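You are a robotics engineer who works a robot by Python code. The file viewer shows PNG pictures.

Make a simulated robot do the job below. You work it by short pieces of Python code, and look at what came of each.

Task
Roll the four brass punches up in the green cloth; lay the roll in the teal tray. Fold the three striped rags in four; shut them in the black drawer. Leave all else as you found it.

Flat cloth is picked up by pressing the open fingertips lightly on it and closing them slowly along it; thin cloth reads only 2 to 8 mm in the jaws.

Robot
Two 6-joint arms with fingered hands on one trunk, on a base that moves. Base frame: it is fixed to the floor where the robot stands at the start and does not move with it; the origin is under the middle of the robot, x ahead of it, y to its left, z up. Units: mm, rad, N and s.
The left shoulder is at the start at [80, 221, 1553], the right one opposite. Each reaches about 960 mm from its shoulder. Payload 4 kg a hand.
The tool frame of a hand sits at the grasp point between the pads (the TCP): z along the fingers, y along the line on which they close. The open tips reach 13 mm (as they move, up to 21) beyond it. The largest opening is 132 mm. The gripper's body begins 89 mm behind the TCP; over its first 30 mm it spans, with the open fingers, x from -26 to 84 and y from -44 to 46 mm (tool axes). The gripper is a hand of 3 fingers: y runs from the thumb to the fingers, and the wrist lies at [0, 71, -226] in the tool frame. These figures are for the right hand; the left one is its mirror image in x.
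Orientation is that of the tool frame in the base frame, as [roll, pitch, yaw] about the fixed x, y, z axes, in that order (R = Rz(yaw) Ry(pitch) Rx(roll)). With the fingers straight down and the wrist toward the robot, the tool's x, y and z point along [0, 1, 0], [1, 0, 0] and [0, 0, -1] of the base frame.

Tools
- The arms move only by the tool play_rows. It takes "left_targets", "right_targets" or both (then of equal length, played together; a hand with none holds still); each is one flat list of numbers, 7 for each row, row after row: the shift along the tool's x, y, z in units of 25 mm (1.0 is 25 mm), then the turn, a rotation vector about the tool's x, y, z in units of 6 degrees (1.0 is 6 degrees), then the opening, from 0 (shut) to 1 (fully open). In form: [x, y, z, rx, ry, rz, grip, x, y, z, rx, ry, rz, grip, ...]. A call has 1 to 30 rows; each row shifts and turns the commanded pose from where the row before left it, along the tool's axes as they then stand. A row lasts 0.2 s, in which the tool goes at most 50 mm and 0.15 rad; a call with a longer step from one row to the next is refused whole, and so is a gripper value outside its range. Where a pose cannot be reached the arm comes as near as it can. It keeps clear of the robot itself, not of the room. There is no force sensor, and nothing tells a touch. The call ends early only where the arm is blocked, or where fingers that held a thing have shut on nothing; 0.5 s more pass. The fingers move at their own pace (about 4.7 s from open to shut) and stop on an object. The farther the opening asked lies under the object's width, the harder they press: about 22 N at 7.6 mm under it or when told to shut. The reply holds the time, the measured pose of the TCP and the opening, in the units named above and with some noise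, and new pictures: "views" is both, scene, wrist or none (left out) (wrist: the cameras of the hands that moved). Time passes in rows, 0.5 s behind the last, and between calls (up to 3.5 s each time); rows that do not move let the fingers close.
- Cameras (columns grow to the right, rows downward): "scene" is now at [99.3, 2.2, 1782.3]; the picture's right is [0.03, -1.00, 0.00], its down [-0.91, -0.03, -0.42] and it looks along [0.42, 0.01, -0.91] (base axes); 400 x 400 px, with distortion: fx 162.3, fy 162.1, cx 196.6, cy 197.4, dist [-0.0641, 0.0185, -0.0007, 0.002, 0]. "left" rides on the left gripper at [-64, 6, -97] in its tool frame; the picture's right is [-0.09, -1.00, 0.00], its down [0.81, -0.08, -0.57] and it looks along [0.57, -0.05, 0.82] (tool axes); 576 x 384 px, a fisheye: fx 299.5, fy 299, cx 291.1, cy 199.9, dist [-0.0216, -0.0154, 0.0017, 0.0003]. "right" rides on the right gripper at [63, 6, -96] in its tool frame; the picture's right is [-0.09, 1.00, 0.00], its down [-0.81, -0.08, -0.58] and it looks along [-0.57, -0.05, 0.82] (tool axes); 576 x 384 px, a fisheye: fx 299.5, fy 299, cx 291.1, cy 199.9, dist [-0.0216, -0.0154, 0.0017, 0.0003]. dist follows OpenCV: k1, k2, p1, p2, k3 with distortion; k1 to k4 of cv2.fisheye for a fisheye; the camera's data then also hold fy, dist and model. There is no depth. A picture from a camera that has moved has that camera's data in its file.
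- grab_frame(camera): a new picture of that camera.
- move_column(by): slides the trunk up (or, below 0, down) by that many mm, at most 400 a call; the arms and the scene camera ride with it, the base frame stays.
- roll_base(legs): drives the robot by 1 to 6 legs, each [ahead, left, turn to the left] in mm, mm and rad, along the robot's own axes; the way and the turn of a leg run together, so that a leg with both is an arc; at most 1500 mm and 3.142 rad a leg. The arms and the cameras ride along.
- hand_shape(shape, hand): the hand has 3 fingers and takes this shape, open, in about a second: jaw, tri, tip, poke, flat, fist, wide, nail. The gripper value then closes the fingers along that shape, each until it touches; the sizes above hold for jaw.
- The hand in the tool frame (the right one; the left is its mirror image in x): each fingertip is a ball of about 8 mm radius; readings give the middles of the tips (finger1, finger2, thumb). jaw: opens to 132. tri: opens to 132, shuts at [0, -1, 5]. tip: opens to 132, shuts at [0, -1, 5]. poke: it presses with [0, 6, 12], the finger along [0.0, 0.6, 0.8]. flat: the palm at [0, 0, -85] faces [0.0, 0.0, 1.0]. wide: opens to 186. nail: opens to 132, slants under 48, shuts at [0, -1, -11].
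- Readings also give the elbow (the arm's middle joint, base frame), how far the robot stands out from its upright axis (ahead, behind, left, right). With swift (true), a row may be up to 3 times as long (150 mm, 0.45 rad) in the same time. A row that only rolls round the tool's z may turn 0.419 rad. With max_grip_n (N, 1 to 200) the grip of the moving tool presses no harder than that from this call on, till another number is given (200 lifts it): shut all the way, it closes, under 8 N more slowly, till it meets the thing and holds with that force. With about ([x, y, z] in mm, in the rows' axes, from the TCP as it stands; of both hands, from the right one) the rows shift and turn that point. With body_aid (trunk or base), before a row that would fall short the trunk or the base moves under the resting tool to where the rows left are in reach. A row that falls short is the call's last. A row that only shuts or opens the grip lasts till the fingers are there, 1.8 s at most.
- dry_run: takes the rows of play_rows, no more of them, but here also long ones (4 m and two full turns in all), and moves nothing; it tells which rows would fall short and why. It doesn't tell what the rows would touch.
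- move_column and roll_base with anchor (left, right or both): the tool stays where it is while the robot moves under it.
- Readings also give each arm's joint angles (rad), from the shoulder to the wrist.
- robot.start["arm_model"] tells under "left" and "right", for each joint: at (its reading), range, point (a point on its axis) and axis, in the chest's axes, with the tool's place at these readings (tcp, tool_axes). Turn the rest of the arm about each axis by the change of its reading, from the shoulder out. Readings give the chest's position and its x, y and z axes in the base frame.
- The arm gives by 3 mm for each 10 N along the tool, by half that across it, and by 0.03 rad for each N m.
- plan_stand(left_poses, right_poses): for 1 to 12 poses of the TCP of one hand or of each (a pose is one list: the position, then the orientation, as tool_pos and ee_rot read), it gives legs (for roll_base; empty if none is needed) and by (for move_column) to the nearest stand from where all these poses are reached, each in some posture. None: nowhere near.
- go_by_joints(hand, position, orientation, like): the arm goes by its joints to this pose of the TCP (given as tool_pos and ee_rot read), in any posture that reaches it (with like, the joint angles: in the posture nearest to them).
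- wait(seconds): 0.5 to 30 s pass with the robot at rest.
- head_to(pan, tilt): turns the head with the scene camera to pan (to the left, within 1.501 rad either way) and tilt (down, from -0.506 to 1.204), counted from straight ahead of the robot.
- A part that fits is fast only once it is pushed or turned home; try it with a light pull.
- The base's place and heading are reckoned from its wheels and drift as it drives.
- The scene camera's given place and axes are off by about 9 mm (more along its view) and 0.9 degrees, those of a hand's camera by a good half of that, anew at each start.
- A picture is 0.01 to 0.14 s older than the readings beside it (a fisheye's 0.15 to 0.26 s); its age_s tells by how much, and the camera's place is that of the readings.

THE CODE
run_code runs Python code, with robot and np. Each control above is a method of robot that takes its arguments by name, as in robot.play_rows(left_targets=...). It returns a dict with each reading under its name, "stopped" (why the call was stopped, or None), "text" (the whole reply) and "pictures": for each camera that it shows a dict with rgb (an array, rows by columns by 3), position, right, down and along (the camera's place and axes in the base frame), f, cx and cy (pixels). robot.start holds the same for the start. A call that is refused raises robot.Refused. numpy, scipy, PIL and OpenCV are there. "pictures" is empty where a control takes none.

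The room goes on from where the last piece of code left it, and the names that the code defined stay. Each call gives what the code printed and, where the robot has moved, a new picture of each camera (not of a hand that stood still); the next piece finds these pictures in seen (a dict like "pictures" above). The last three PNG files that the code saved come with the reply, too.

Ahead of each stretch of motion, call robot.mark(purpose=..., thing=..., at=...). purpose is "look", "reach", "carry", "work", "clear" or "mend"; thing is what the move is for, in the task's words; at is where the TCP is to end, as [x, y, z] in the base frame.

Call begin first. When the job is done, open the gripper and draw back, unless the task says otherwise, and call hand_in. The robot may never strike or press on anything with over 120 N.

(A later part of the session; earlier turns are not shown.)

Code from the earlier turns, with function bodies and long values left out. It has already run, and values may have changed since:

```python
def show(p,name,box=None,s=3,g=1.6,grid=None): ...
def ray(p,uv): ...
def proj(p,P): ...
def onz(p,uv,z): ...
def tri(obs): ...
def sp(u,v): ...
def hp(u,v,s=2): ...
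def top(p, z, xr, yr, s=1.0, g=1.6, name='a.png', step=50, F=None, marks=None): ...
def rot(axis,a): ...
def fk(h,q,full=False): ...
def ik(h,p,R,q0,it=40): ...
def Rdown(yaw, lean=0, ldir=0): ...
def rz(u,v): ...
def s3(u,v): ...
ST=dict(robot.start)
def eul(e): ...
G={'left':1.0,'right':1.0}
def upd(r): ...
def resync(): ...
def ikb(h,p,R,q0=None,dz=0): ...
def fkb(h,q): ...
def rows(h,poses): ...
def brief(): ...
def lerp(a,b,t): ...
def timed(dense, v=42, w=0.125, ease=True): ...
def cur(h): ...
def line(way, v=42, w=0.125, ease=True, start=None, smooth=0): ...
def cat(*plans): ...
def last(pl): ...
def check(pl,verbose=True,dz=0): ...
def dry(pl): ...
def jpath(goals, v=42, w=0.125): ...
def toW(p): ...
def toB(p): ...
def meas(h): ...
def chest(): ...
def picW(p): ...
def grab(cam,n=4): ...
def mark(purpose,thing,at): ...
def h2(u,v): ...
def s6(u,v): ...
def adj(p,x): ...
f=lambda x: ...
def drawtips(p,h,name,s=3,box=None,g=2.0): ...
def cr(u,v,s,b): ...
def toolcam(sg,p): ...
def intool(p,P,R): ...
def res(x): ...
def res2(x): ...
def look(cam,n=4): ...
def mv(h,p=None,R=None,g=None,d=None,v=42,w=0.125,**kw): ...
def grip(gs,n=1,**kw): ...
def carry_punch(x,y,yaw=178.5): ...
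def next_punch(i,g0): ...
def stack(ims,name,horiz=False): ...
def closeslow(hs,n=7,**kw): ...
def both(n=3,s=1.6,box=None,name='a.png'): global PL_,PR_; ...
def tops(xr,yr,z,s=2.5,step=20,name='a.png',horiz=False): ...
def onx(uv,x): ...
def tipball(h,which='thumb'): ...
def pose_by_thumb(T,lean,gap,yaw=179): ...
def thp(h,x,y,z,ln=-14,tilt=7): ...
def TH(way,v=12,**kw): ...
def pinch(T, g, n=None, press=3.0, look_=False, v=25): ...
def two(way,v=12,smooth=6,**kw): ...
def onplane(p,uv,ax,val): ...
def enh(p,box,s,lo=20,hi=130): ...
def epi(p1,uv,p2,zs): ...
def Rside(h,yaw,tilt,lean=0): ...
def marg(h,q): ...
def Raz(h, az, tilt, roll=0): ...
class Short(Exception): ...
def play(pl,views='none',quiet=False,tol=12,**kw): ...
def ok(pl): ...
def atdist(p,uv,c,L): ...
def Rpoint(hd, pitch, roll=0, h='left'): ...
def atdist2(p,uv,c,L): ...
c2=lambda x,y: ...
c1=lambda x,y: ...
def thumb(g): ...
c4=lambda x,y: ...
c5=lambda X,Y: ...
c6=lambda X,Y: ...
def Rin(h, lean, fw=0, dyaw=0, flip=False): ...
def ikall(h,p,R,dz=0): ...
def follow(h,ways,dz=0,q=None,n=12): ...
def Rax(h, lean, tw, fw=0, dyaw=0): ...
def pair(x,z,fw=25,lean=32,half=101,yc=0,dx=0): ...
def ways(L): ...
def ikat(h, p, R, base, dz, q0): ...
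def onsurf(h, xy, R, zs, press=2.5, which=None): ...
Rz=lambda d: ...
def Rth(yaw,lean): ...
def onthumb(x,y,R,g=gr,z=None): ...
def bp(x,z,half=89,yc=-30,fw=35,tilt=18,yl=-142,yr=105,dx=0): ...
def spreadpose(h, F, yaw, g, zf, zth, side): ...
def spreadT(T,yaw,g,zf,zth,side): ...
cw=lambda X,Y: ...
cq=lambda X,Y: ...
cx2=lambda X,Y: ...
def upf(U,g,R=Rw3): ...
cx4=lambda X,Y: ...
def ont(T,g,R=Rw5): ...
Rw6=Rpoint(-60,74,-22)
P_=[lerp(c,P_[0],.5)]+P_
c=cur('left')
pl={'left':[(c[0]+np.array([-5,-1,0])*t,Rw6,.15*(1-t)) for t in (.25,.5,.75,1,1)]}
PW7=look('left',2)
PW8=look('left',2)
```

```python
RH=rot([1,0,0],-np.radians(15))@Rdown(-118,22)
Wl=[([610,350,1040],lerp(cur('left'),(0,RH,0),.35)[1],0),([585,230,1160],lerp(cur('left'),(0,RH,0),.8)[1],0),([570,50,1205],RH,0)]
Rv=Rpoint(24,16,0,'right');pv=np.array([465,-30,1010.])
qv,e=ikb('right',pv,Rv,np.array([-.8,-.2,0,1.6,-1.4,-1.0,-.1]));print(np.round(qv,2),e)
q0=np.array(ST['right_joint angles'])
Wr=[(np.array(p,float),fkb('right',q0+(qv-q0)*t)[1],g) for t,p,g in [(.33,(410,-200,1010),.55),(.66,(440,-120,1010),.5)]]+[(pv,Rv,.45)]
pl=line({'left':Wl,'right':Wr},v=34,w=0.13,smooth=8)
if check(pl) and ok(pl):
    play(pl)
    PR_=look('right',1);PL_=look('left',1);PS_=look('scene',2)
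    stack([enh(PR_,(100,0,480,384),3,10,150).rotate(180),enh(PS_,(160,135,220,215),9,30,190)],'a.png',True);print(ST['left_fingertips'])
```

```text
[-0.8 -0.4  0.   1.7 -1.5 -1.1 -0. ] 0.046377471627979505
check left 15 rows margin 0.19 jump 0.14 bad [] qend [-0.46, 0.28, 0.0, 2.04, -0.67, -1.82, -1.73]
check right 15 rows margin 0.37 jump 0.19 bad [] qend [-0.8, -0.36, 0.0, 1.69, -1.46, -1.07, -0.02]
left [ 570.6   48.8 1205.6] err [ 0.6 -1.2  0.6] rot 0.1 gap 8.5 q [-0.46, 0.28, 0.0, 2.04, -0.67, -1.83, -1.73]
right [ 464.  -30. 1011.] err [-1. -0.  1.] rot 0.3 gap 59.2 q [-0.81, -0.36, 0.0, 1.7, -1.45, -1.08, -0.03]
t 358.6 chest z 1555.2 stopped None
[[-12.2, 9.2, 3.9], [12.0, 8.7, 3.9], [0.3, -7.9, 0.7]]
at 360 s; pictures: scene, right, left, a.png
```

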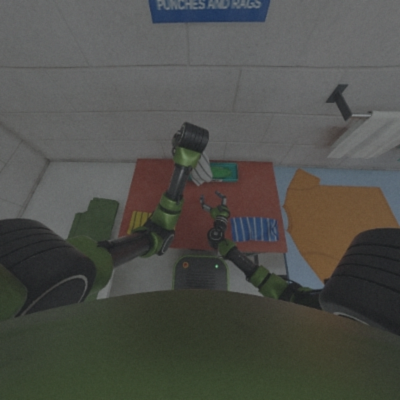

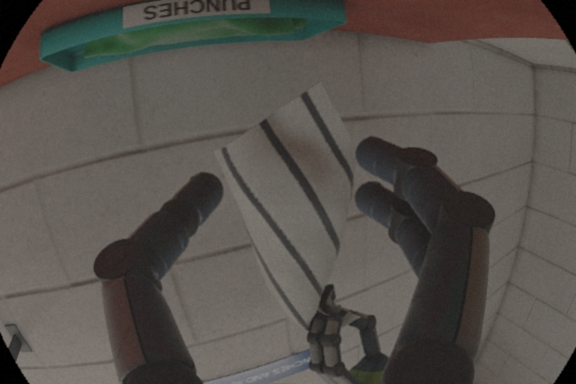

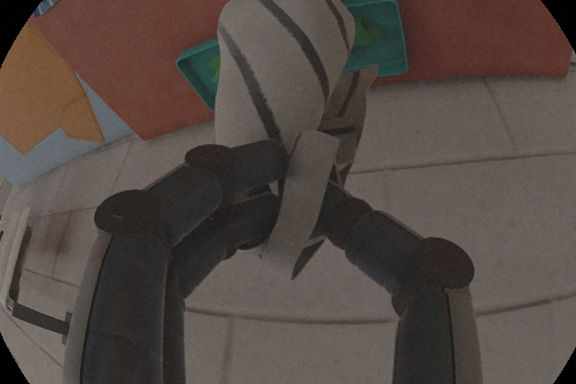

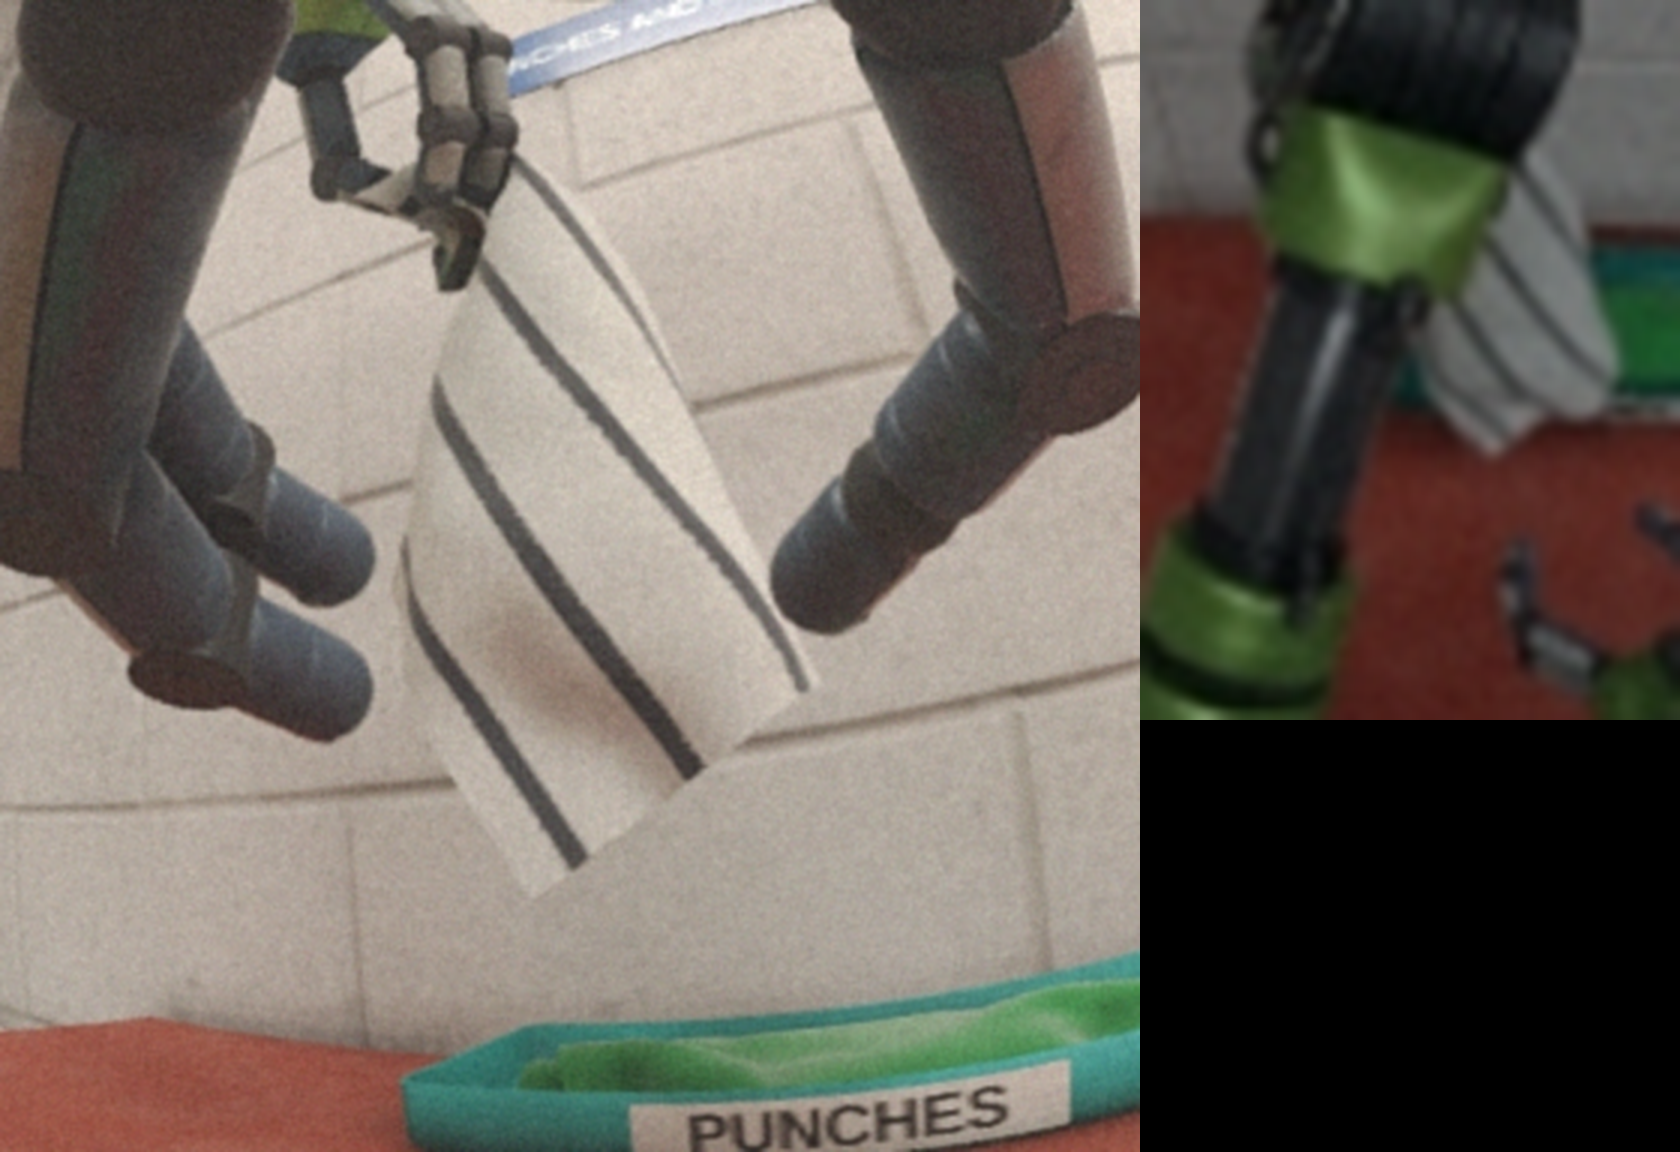

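```python
F_=[look('right',1) for i in range(3)];PS_=look('scene',6);PL_=look('left',4)
stack([enh(f,(200,60,380,320),3,10,150).rotate(180) for f in F_],'a.png',True)
stack([enh(PL_,(200,0,400,290),3.4,10,130).rotate(180),enh(PS_,(180,150,220,195),18,30,190)],'b.png',True)
print(F_[0]['position'])
```

```text
[346.9 -74.3 971.3]
at 360 s; pictures: a.png, b.png
```

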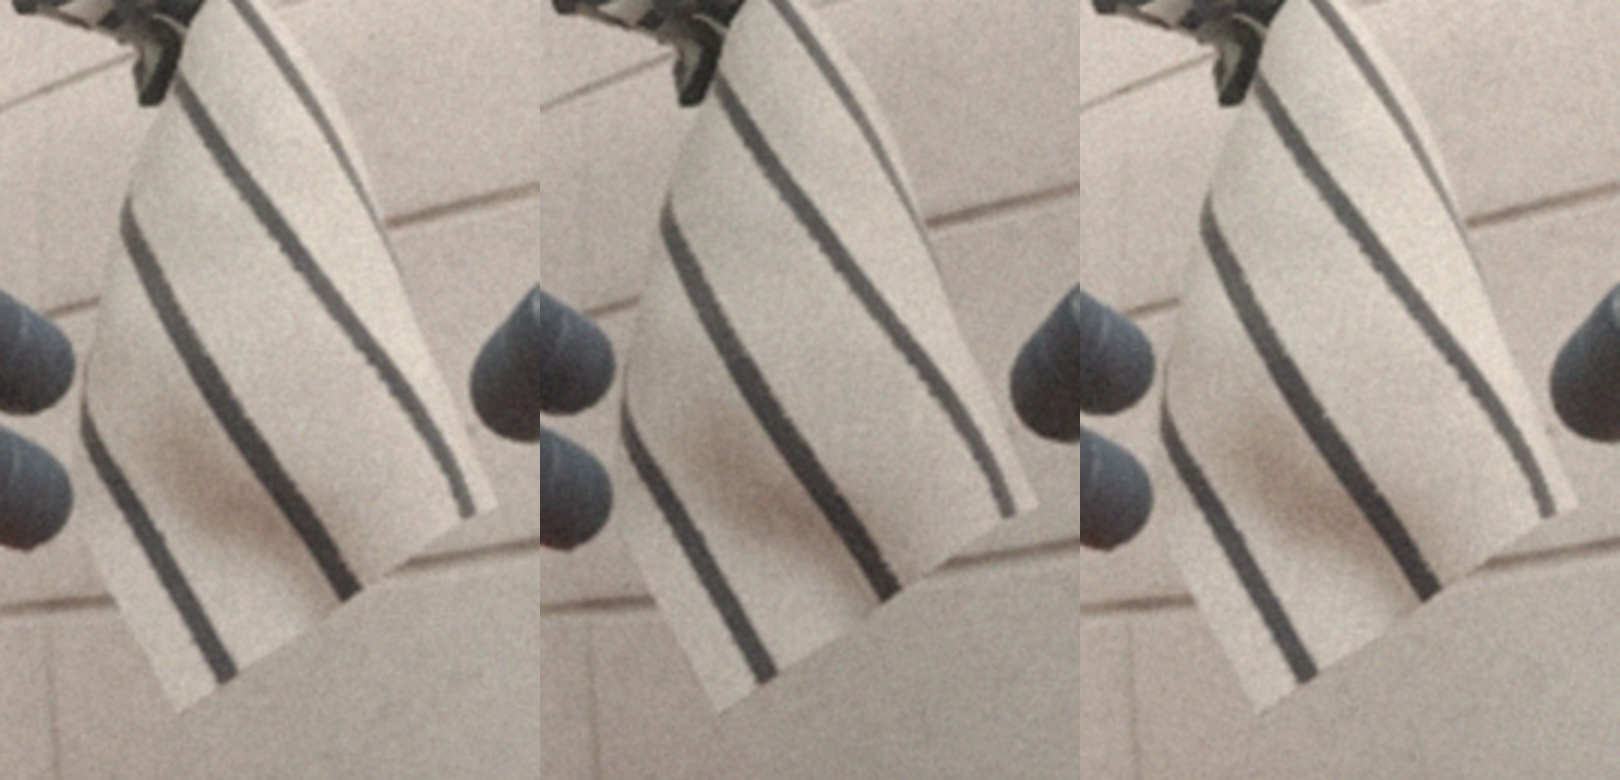

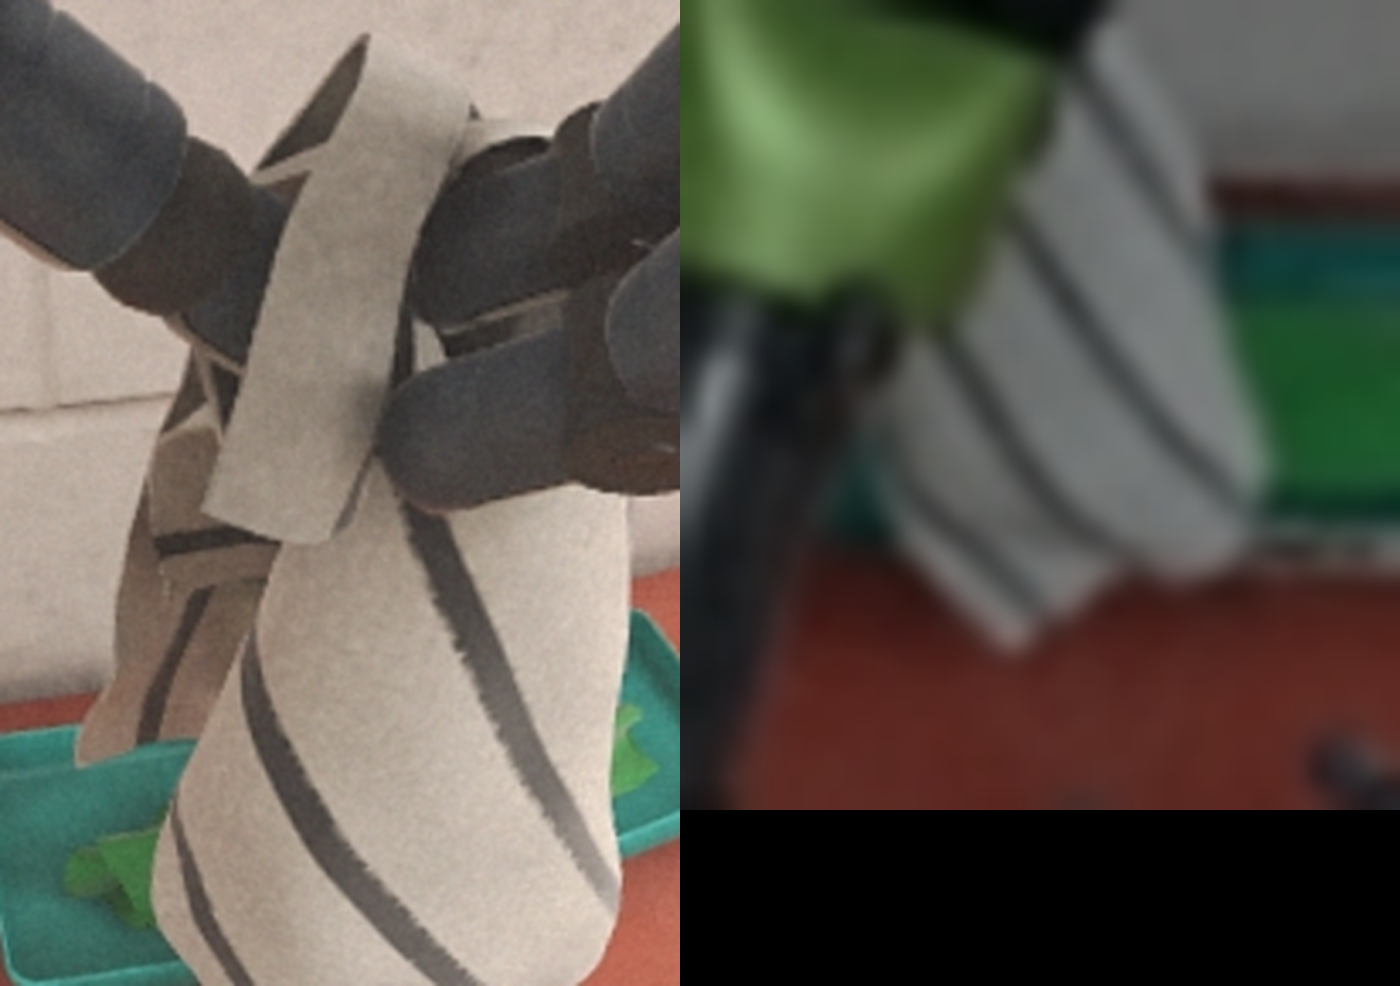

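```python
PK1=look('right',6)
ck=lambda X,Y:(380-X/3,320-Y/3);cs=lambda X,Y:(180+(X-680)/18,150+Y/18);cl_=lambda X,Y:(400-X/3.4,290-Y/3.4)
for nm,a,b in [('K',(178,713),(1015,657)),('s1 end',(228,678),(1042,625)),('s2 end',(352,595),(1135,560)),('s3 end',(468,515),(1255,520))]:
    print(nm,tri([(PK1,ck(*a)),(PS_,cs(*b))]))
# stripes by epipolar matching with the left camera
def match(Pa,A,Pb,Bc):
    Bd=np.array([np.array(Bc[i])*(1-t)+np.array(Bc[i+1])*t for i in range(len(Bc)-1) for t in np.linspace(0,1,25)])
    for a in A:
        e,b=min((tri([(Pa,a),(Pb,b)])[1][0],tuple(b)) for b in Bd);print(np.round(a),e,tri([(Pa,a),(Pb,b)])[0])
match(PK1,[ck(90,440),ck(130,510)],PL_,[cl_(172,810),cl_(195,900),cl_(240,985)])
match(PK1,[ck(135,245),ck(200,380),ck(260,460)],PL_,[cl_(250,650),cl_(270,750),cl_(330,860),cl_(455,985)])
match(PK1,[ck(250,200),ck(370,350),ck(440,450)],PL_,[cl_(410,510),cl_(470,660),cl_(540,790),cl_(615,900)])
```

```text
K (array([538.8,  28.1, 960.9]), [1.7, 1.7])
s1 end (array([546.9,  19. , 968.4]), [0.7, 0.7])
s2 end (array([560.9,  -9.5, 986.2]), [0.4, 0.4])
s3 end (array([ 565.9,  -42.6, 1002.6]), [3.1, 3.1])
[350. 173.] 1.4 [ 566.8   67.3 1041. ]
[337. 150.] 0.0 [ 580.8   64.4 1020.7]
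[335. 238.] 0.0 [ 559.9   46.8 1097. ]
[313. 193.] 0.1 [ 585.6   39.8 1059.1]
[293. 167.] 0.0 [ 622.7   37.2 1039.8]
[297. 253.] 0.4 [ 542.     0.8 1090.2]
[257. 203.] 0.2 [ 556.9  -22.2 1046.8]
[233. 170.] 0.9 [ 565.8  -35.4 1020.1]
at 360 s; pictures: none, as the robot has not moved
```

```python
def graspframe(K,ec,ep,alpha,dc=26,dp=25):
    ec=np.array(ec,float);ec/=np.linalg.norm(ec);ep=np.array(ep,float);ep-=ec*(ep@ec);ep/=np.linalg.norm(ep)
    n=np.cross(ec,ep);n*=-np.sign(n[0]);a=np.radians(alpha)
    y=np.cos(a)*n+np.sin(a)*ep;z=-np.sin(a)*n+np.cos(a)*ep
    return np.array(K)+dc*ec+dp*ep,np.c_[np.cross(y,z),y,z]
M,RK=graspframe([539,28,961],(.42,-.75,.5),(.22,.53,.82),45)
print(M,np.round(RK,2));pre=M-RK[:,2]*62
pl=line({'right':[(pre,RK,.45)]},v=25,w=0.135)
if check(pl) and ok(pl):
    mark('reach','white striped rag, free corner',M)
    play(pl)
    PK2=look('right',3)
    print(proj(PK2,np.array([[539,28,961],[547,19,968],[561,-9.5,986]])))
    enh(PK2,(120,0,480,330),3.4,10,150).rotate(90,expand=True).save('a.png')
```

```text
[554.4  23.7 993.3] [[-0.4 -0.5  0.8]
 [ 0.8  0.3  0.6]
 [-0.5  0.8  0.3]]
check right 10 rows margin 0.03 jump 0.66 bad [] qend [-0.38, -0.2, 0.0, 1.24, -2.83, -0.21, 2.3]
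left [ 570.6   49.6 1205.9] err [ 0.6 -0.4  0.9] rot 0.1 gap 8.5 q [-0.46, 0.28, 0.0, 2.04, -0.67, -1.83, -1.73]
right [506.5 -14.  978.3] err [-1.2 -0.4  1.6] rot 0.5 gap 59.4 q [-0.37, -0.21, 0.0, 1.25, -2.88, -0.21, 2.34]
t 363.0 chest z 1555.2 stopped None
[[250.3 108.7]
 [253.2 130.2]
 [262.1 186. ]]
at 363 s; pictures: scene, right, a.png
```

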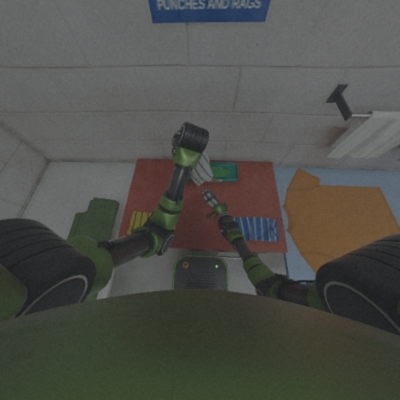

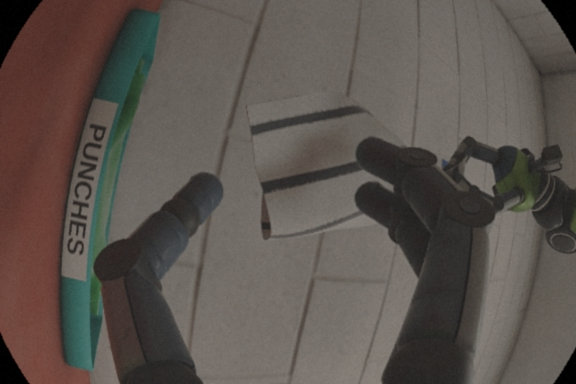

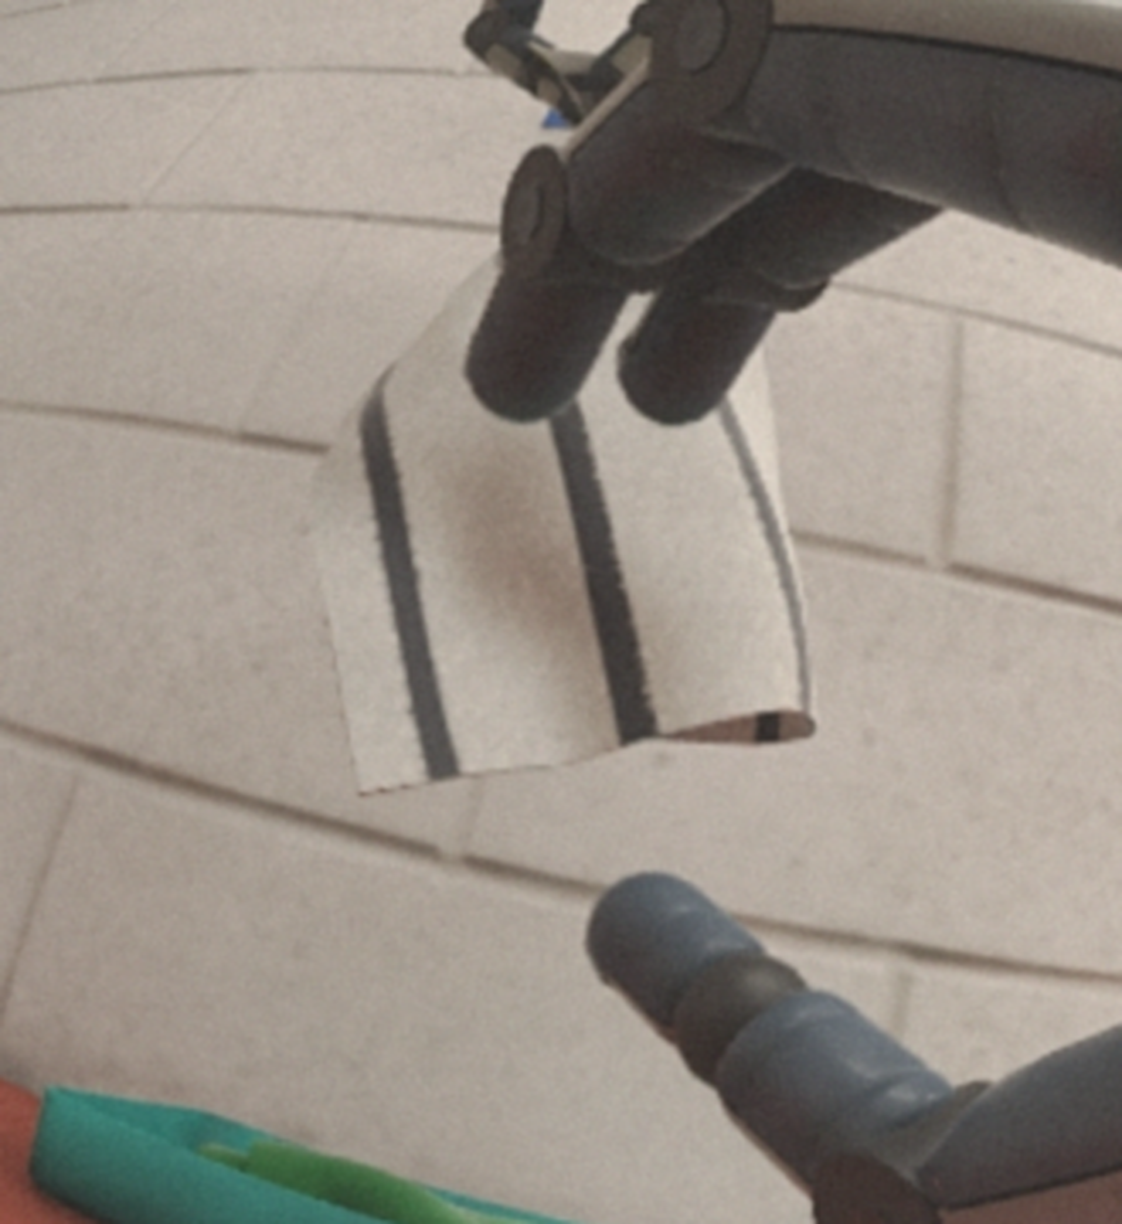

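```python
ck2=lambda X,Y:(120+(1224-Y)/3.4,X/3.4)
K_,e1=tri([(PK1,ck(178,713)),(PK2,ck2(358,796))]);S1,e2=tri([(PK1,ck(228,678)),(PK2,ck2(443,778))]);S2,e3=tri([(PK1,ck(352,595)),(PK2,ck2(638,740))])
print(K_,e1,S1,e2,S2,e3)
match(PK1,[ck(200,625),ck(160,555),ck(120,490),ck(90,440)],PK2,[ck2(443,778),ck2(410,620),ck2(385,490),ck2(372,425),ck2(385,375)])
match(PK1,[ck(300,520),ck(250,445)],PK2,[ck2(638,740),ck2(600,570),ck2(565,410)])
for hd,pt,ro in [(30,-10,60),(20,-12,60),(15,-15,60),(10,-15,60),(20,-5,60)]:
    R=Rpoint(hd,pt,ro,'right');print(hd,pt,np.round(R[:,1],2),follow('right',[(M-R[:,2]*25,R),(M,R)]))
```

```text
[543.3  31.5 959.8] [0.9, 0.9] [548.3  19.7 967.8] [0.8, 0.8] [558.4 -10.3 985.7] [0.5, 0.5]
[313. 112.] 0.2 [548.6  26.9 981.9]
[327. 135.] 0.1 [ 548.4   37.1 1001. ]
[340. 157.] 0.0 [ 547.1   47.2 1019.4]
[350. 173.] 0.1 [ 547.2   56.  1034.6]
[280. 147.] 0.1 [ 550.5   -1.  1005.3]
[297. 172.] 0.1 [ 546.     8.4 1024.9]
30 -10 [-0.4  0.4  0.8] ([(0, 0.19), (0, 0.99)], [-0.5, -0.1, 0.0, 1.3, -1.4, -0.4, 1.0], np.float64(1.5))
20 -12 [-0.3  0.4  0.8] ([(0, 0.29), (0, 1.04)], [-0.7, -0.1, 0.0, 1.2, -1.5, -0.6, 1.2], np.float64(1.5))
15 -15 [-0.3  0.4  0.8] ([(0, 0.33), (0, 1.09)], [-0.7, -0.0, 0.0, 1.1, -1.5, -0.8, 1.3], np.float64(1.4))
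10 -15 [-0.3  0.5  0.8] ([(0, 0.38), (0, 1.05)], [-0.8, 0.0, 0.0, 1.1, -1.5, -0.9, 1.4], np.float64(1.5))
20 -5 [-0.2  0.4  0.9] ([(0, 0.34), (0, 1.0)], [-0.7, -0.1, 0.0, 1.3, -1.1, -0.7, 0.8], np.float64(1.8))
at 363 s; pictures: none, as the robot has not moved
```

```python
ec=np.array([.3,-.8,.52]);ec/=np.linalg.norm(ec);ep=np.array([0,.48,.87]);ep-=ec*(ep@ec);ep/=np.linalg.norm(ep);nn=np.cross(ec,ep);nn*=-np.sign(nn[0])
E=K_+25*ec;RK2=Rpoint(14,-22,61,'right');print(E,nn,RK2[:,1]@nn,RK2[:,1]@ec,RK2[:,2]@ec)
def tp(d,h,g,R=RK2): return (E-nn*d+ep*h-R@thumb(g),R,g)
pl=line({'right':[tp(-8,-20,.55),tp(20,-17,.6),tp(22,4,.6)]},v=14,w=0.09,smooth=5)
if check(pl) and ok(pl):
    play(pl)
    PK3=look('right',2)
    enh(PK3,(100,0,460,330),3.4,10,130).rotate(90,expand=True).save('a.png')
```

```text
[550.8  11.5 972.8] [-1.  -0.3  0.1] 0.42986899627998526 -0.02178463384677343 0.28518629595418343
check right 10 rows margin 0.32 jump 0.35 bad [] qend [-0.78, 0.03, 0.0, 1.04, -1.7, -0.84, 1.55]
left [ 570.5   50.  1206. ] err [0.5 0.  1. ] rot 0.1 gap 8.5 q [-0.46, 0.28, 0.0, 2.05, -0.67, -1.83, -1.73]
right [ 545.2   38.  1012.5] err [-1.8  0.5  1.6] rot 0.3 gap 79.0 q [-0.79, 0.01, 0.0, 1.06, -1.69, -0.85, 1.55]
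t 365.4 chest z 1555.2 stopped None
at 366 s; pictures: scene, right, a.png
```

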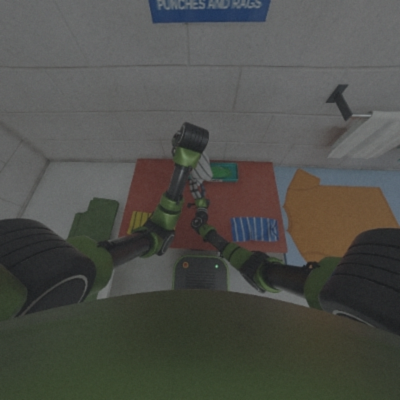

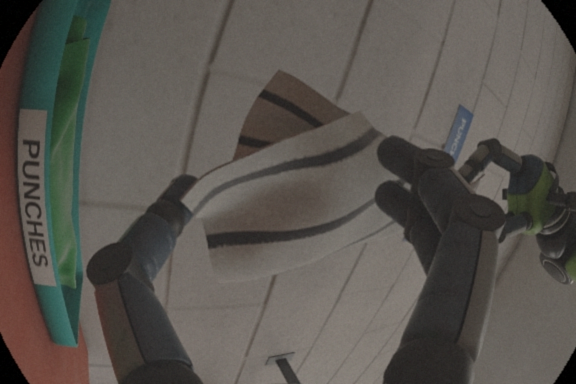

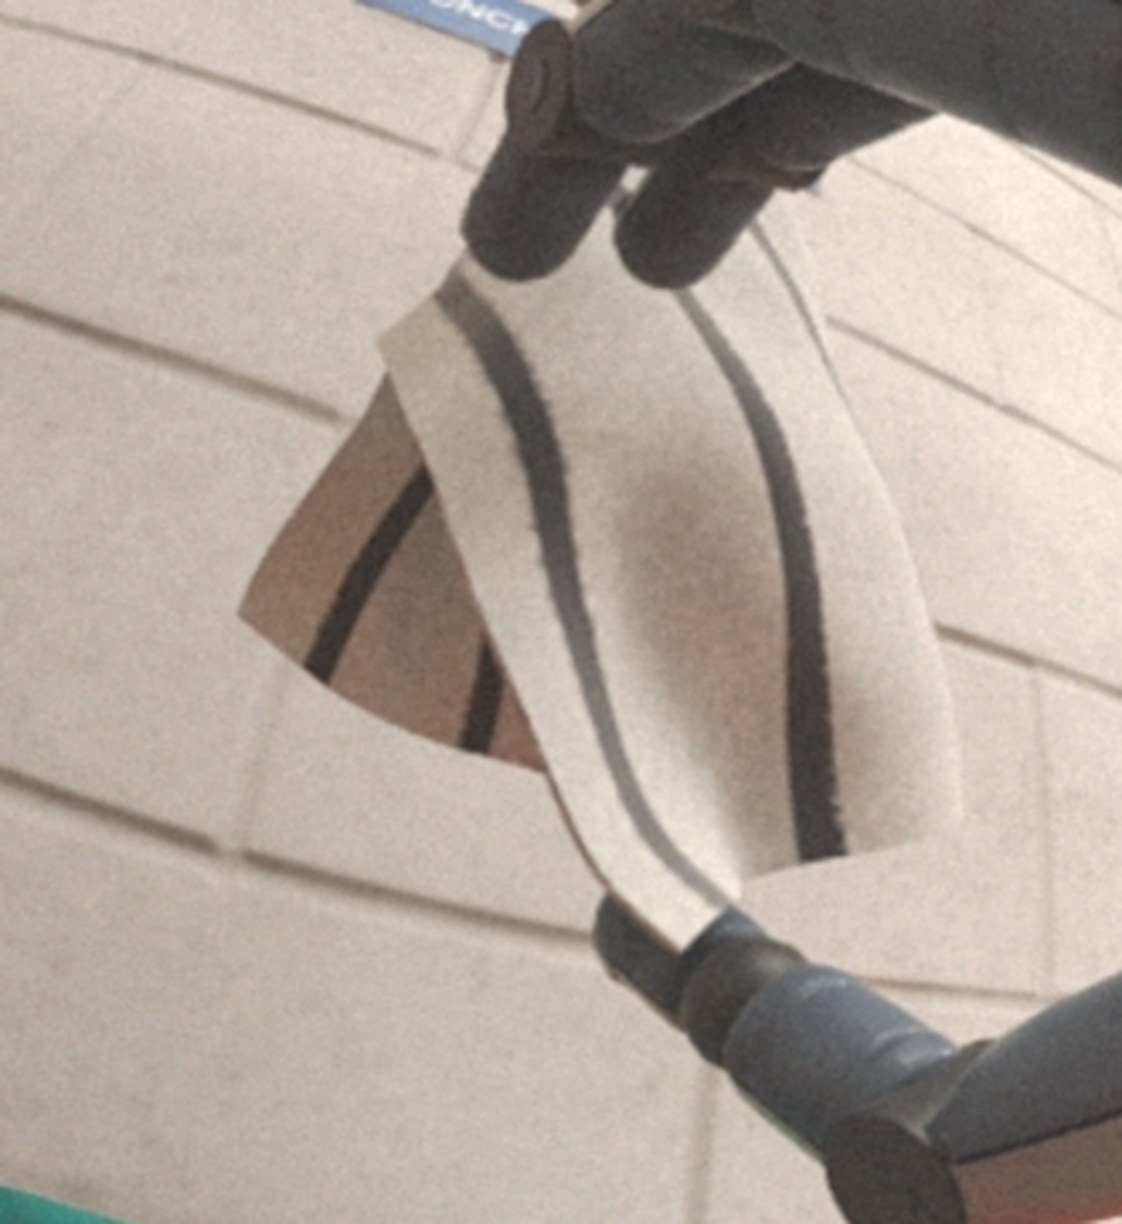

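```python
import inspect
print(E,ec,ep,nn)
print(cur('left'),cur('right'),G)
```

```text
[550.8  11.5 972.8] [ 0.3 -0.8  0.5] [-0.   0.5  0.8] [-1.  -0.3  0.1]
(array([ 570.,   50., 1205.]), array([[ 0.8, -0.4,  0.4],
       [-0.4, -0.9, -0.2],
       [ 0.4,  0.1, -0.9]]), np.float64(0.0)) (array([ 547. ,   37.5, 1010.9]), array([[-0. , -0.4,  0.9],
       [ 0.9,  0.4,  0.2],
       [-0.4,  0.8,  0.4]]), np.float64(0.6)) {'left': np.float64(0.0), 'right': np.float64(0.6)}
at 366 s; pictures: none, as the robot has not moved
```

```python
pr=look('right',2);ps=look('scene',3);pl_=look('left',2)
show(pr,'a.png',s=2,g=1.2);show(ps,'b.png',box=(100,60,300,260),s=4,g=1.3);show(pl_,'c.png',s=1.6,g=1.2)
brief()
```

```text
left [ 570.5   50.  1206. ] err [0.5 0.  1. ] rot 0.1 gap 8.5 q [-0.46, 0.28, 0.0, 2.05, -0.67, -1.83, -1.73]
right [ 545.2   38.  1012.5] err [-1.8  0.5  1.6] rot 0.3 gap 79.0 q [-0.79, 0.01, 0.0, 1.06, -1.69, -0.85, 1.55]
t 365.4 chest z 1555.2 stopped None
at 366 s; pictures: a.png, b.png, c.png
```

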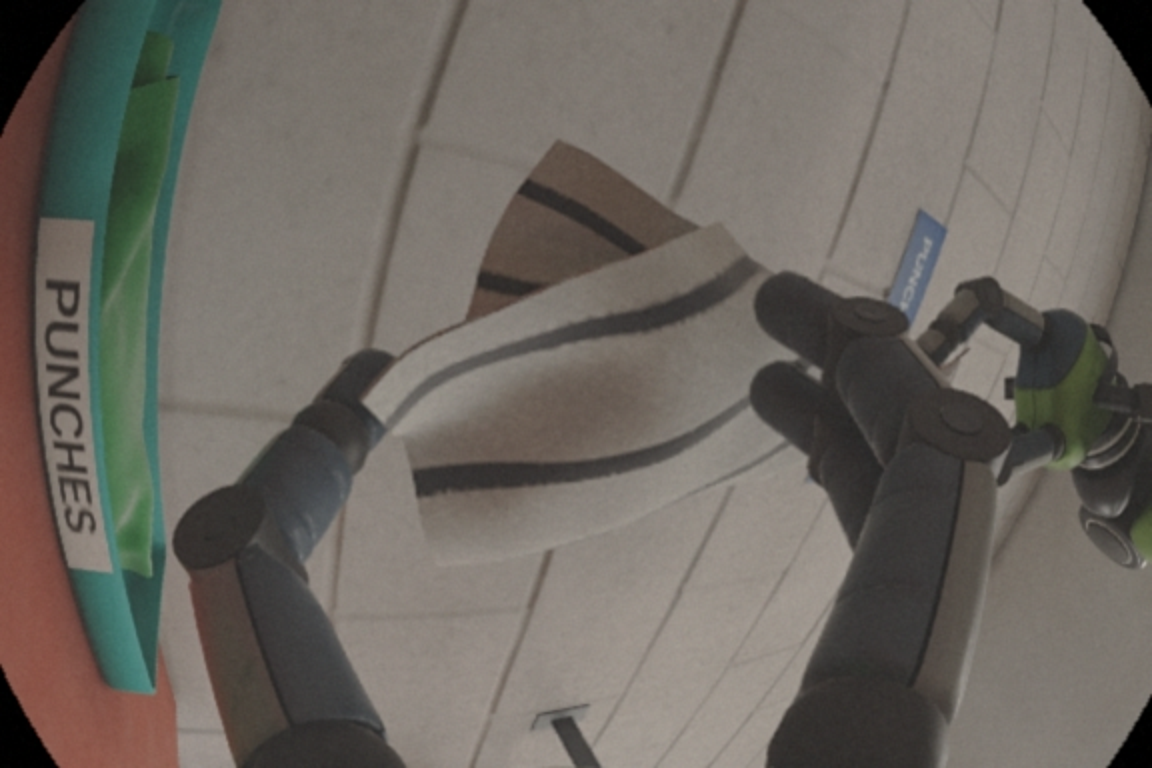

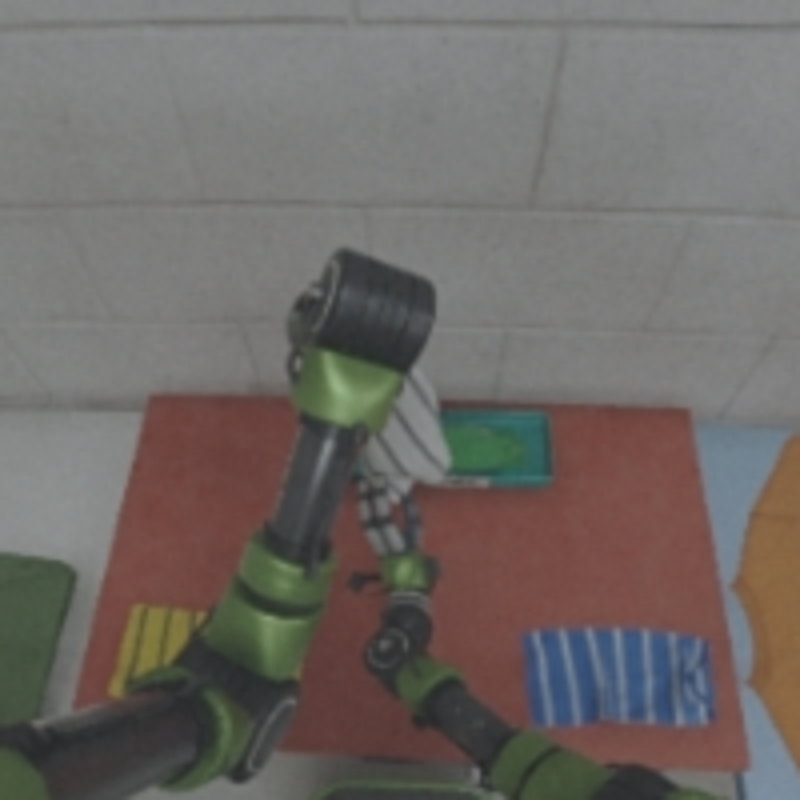

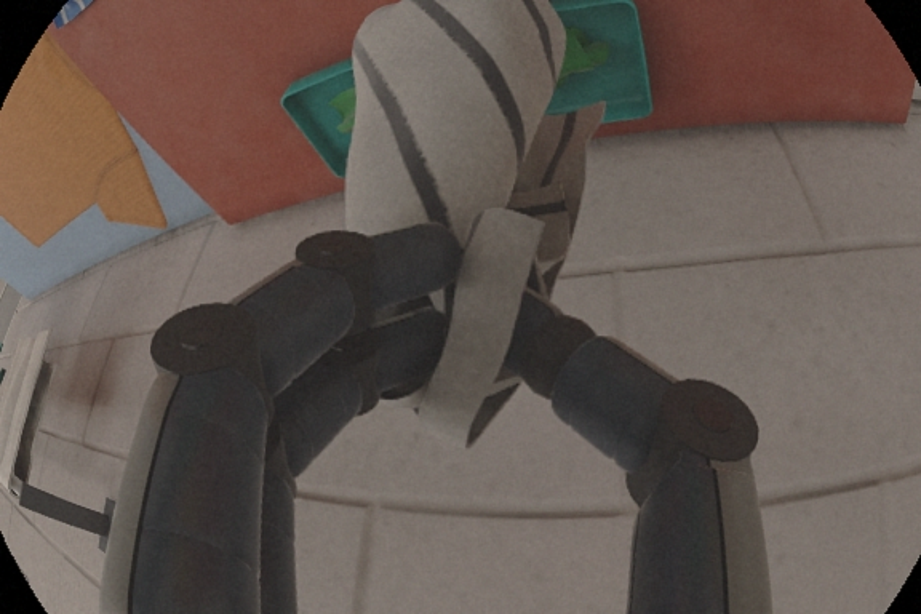

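```python
gs=np.linspace(.6,0,15)[1:]
P=[tp(np.interp(-g,[-.6,-.45,-.2,0],[22,10,7,7]),np.interp(-g,[-.6,-.45,-.2,0],[4,7,14,17]),g) for g in gs]
P+=[P[-1]]
pl={'right':P}
print([np.round(p[0]).tolist() for p in P[::3]])
mark('reach','white striped rag',P[-1][0])
if check(pl): play(pl)
pr=look('right',2);show(pr,'a.png',s=2,g=1.2)
```

```text
[[545.0, 36.0, 1010.0], [540.0, 32.0, 1007.0], [542.0, 30.0, 1003.0], [545.0, 28.0, 999.0], [548.0, 26.0, 994.0]]
check right 15 rows margin 0.91 jump 0.02 bad [] qend [-0.75, 0.05, 0.0, 0.95, -1.79, -0.83, 1.66]
left [ 570.7   50.  1205.9] err [ 0.7 -0.   0.9] rot 0.1 gap 8.5 q [-0.46, 0.28, 0.0, 2.05, -0.67, -1.83, -1.73]
right [548.2  26.1 993.9] err [-1.4  1.   2. ] rot 0.3 gap 0.0 q [-0.76, 0.04, 0.0, 0.97, -1.78, -0.83, 1.65]
t 369.5 chest z 1555.2 stopped None
at 370 s; pictures: scene, right, a.png
```

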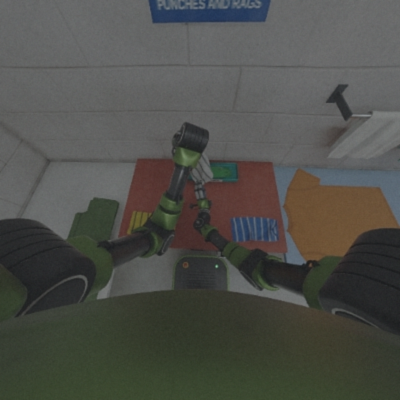

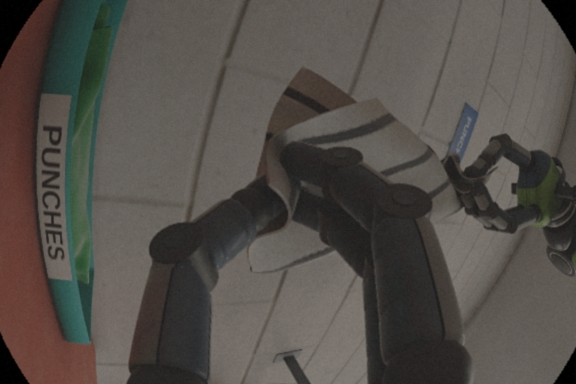

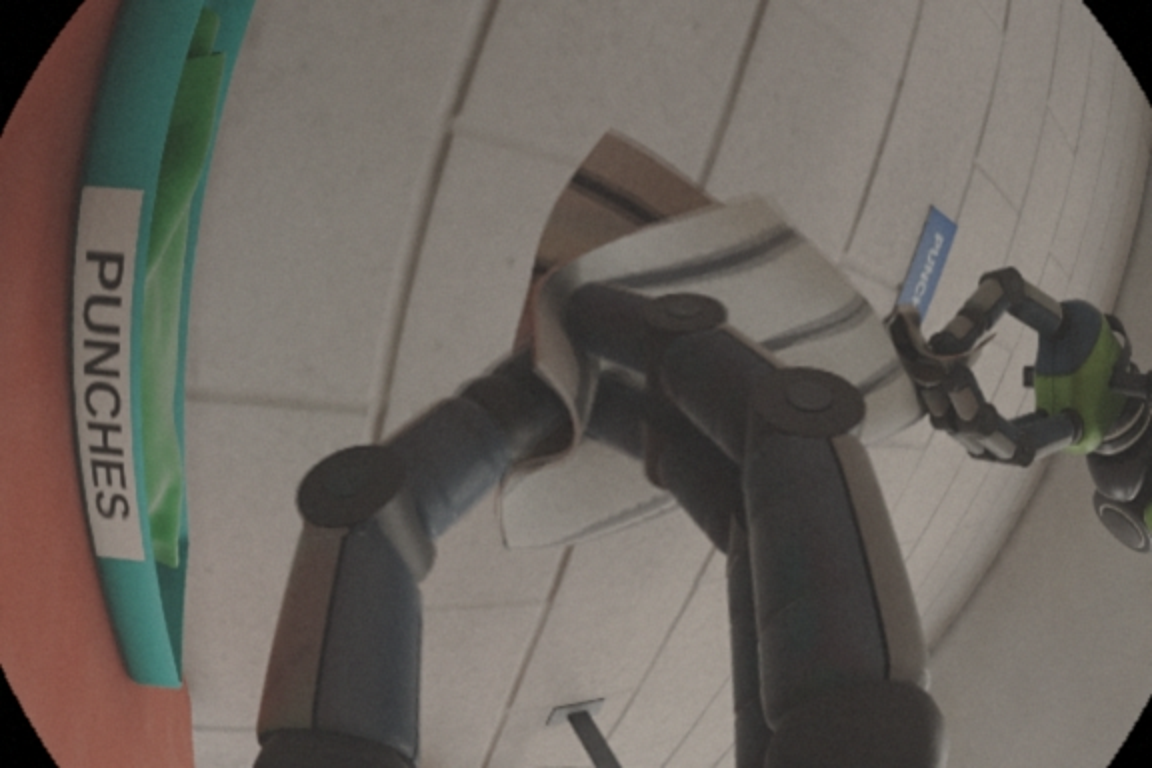

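```python
pr=look('right',3);enh(pr,(200,100,400,280),5,10,140).save('a.png')
for k in ST:
    if 'right' in k and 'pic' not in k: print(k,ST[k])
print(ST['text'][-1500:])
```

```text
right_tool_pos [892.1, 201.4, 993.9]
right_ee_rot [1.137, 0.462, 1.431]
right_finger_gap 0.0
right_shape jaw
right_fingertips [[11.7, 6.2, 6.1], [-11.2, 5.6, 7.0], [-0.1, -6.0, 6.3]]
right_joint angles [-0.759, 0.037, 0.0, 0.97, -1.778, -0.833, 1.649]
right_elbow [431.0, 74.0, 1182.0]
right joints allow a turn about the tool's z of [0.524, -0.698]
stopped in row 4 (right hand) the held thing left the tool; the commanded pose is now the measured one
stopped in row 20 (right hand) the held thing left the tool; the commanded pose is now the measured one
stopped in row 8 (right hand) the held thing left the tool; the commanded pose is now the measured one
time: 369.5
left_tool_pos: [918.5, 220.9, 1205.9]
left_ee_rot: [3.076, -0.455, -0.603]
left_finger_gap: 8.5
left_shape: jaw
left_fingertips: [[-12.2, 9.2, 3.9], [12.0, 8.7, 3.9], [0.3, -7.9, 0.7]]
left_joint angles: [-0.457, 0.283, 0.0, 2.046, -0.674, -1.827, -1.733]
left_elbow: [581.0, 396.0, 1206.0]
right_tool_pos: [892.1, 201.4, 993.9]
right_ee_rot: [1.137, 0.462, 1.431]
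right_finger_gap: 0.0
right_shape: jaw
right_fingertips: [[11.7, 6.2, 6.1], [-11.2, 5.6, 7.0], [-0.1, -6.0, 6.3]]
right_joint angles: [-0.759, 0.037, 0.0, 0.97, -1.778, -0.833, 1.649]
right_elbow: [431.0, 74.0, 1182.0]
right joints allow a turn about the tool's z of: [0.524, -0.698]
trunk travel left (down, up): [-807.0, 33.0]
robot x, y, heading: [347.9, 273.8, -0.18]
stands out: [590.0, 290.0, 320.0, 320.0]
chest position: [351.9, 276.3, 1555.2]
chest axes: [[0.984, -0.1781, -0.0019], [0.1781, 0.984, 0.0], [0.0019, -0.0004, 1.0]]
head pan, tilt: [0.028, 1.14]
at 371 s; pictures: a.png
```

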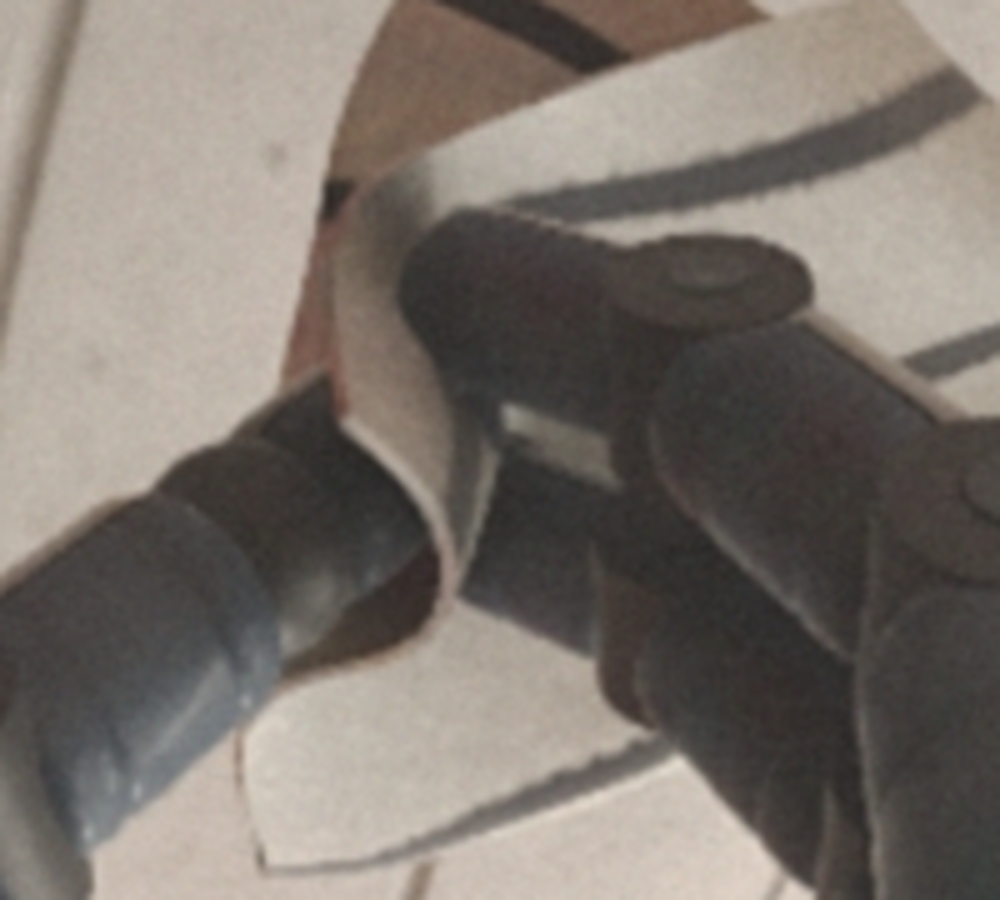

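```python
RHr=rot([1,0,0],np.radians(15))@Rdown(118,22)
print(np.round(RHr,2))
for s in ikall('right',[570,-50,1205],RHr): print(np.round(s,2),round(marg('right',s),2))
print(np.round(ST['right_joint angles'],2))
print('left look')
for R_ in [Rpoint(-27,18,0,'left')]:
    print(np.round(R_,2))
    for s in ikall('left',[495,-20,1005],R_): print(np.round(s,2),round(marg('left',s),2))
print(np.round(ST['left_joint angles'],2))
print(follow('right',[([570,-50,1205],RHr)]))
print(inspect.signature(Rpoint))
```

```text
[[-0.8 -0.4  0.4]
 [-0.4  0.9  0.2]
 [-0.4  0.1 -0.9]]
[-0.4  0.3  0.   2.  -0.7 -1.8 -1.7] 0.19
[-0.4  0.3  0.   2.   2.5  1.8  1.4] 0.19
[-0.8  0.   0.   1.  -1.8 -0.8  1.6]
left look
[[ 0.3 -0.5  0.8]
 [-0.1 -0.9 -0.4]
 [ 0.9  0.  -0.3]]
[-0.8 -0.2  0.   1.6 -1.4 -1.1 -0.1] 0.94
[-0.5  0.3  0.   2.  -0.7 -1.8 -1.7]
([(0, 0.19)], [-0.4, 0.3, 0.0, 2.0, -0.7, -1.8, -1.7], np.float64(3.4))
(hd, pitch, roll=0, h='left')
at 371 s; pictures: none, as the robot has not moved
```

```python
def jori(h,p1,R1,g1,q1=None,n=20,start=None,via=None):
    c=cur(h) if start is None else start
    q0,_=ikb(h,c[0],c[1])
    if q1 is None: q1,_=ikb(h,p1,R1,q0)
    q1,_=ikb(h,p1,R1,q1)
    D=[c]
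    for t in np.arange(1,n+1)/n:
        R=fkb(h,q0*(1-t)+q1*t)[1]
        p=c[0]*(1-t)+np.array(p1)*t
        if via is not None: p=p+4*t*(1-t)*np.array(via)
        D.append((p,R if t<1 else R1,c[2]*(1-t)+g1*t))
    return D
qh=np.array([-0.4,0.3,0,2.0,-0.7,-1.8,-1.7])
Dr=jori('right',[570,-50,1205],RHr,0,qh,via=[0,-35,0])
cl=cur('left');Dl=[lerp(cl,(np.array([560,120,1200.]),cl[1],0),t) for t in np.arange(21)/20]
print([round(np.linalg.norm(a[0]-b[0])) for a,b in zip(Dr,Dl)])
pl=timed({'left':Dl,'right':Dr},v=30,w=0.14)
print(check(pl),ok(pl))
```

```text
[216, 207, 199, 192, 186, 182, 177, 174, 172, 170, 169, 168, 167, 167, 167, 167, 168, 168, 169, 170, 170]
check left 18 rows margin 0.19 jump 0.01 bad [] qend [-0.3, 0.2, 0.0, 2.15, -0.59, -1.77, -1.83]
check right 18 rows margin 0.19 jump 0.23 bad [] qend [-0.44, 0.28, 0.0, 2.05, -0.67, -1.82, -1.74]
True True
at 371 s; pictures: scene
```

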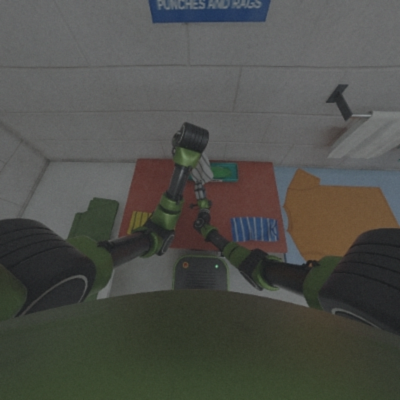

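```python
mark('work','white striped rag',[570,-50,1205])
play(pl)
pr=look('right',2);pl_=look('left',2);ps=look('scene',3)
show(pr,'a.png',s=1.8,g=1.2);show(pl_,'c.png',s=1.8,g=1.2);show(ps,'b.png',box=(120,80,280,240),s=5,g=1.3)
```

```text
left [ 560.7  120.5 1200.3] err [0.7 0.5 0.3] rot 0.1 gap 8.5 q [-0.3, 0.19, 0.0, 2.15, -0.59, -1.78, -1.84]
right [ 568.5  -49.1 1207.2] err [-1.5  0.9  2.2] rot 0.5 gap 0.0 q [-0.45, 0.27, 0.0, 2.07, -0.67, -1.82, -1.74]
t 375.2 chest z 1555.2 stopped None
at 376 s; pictures: scene, right, left, a.png, c.png, b.png
```

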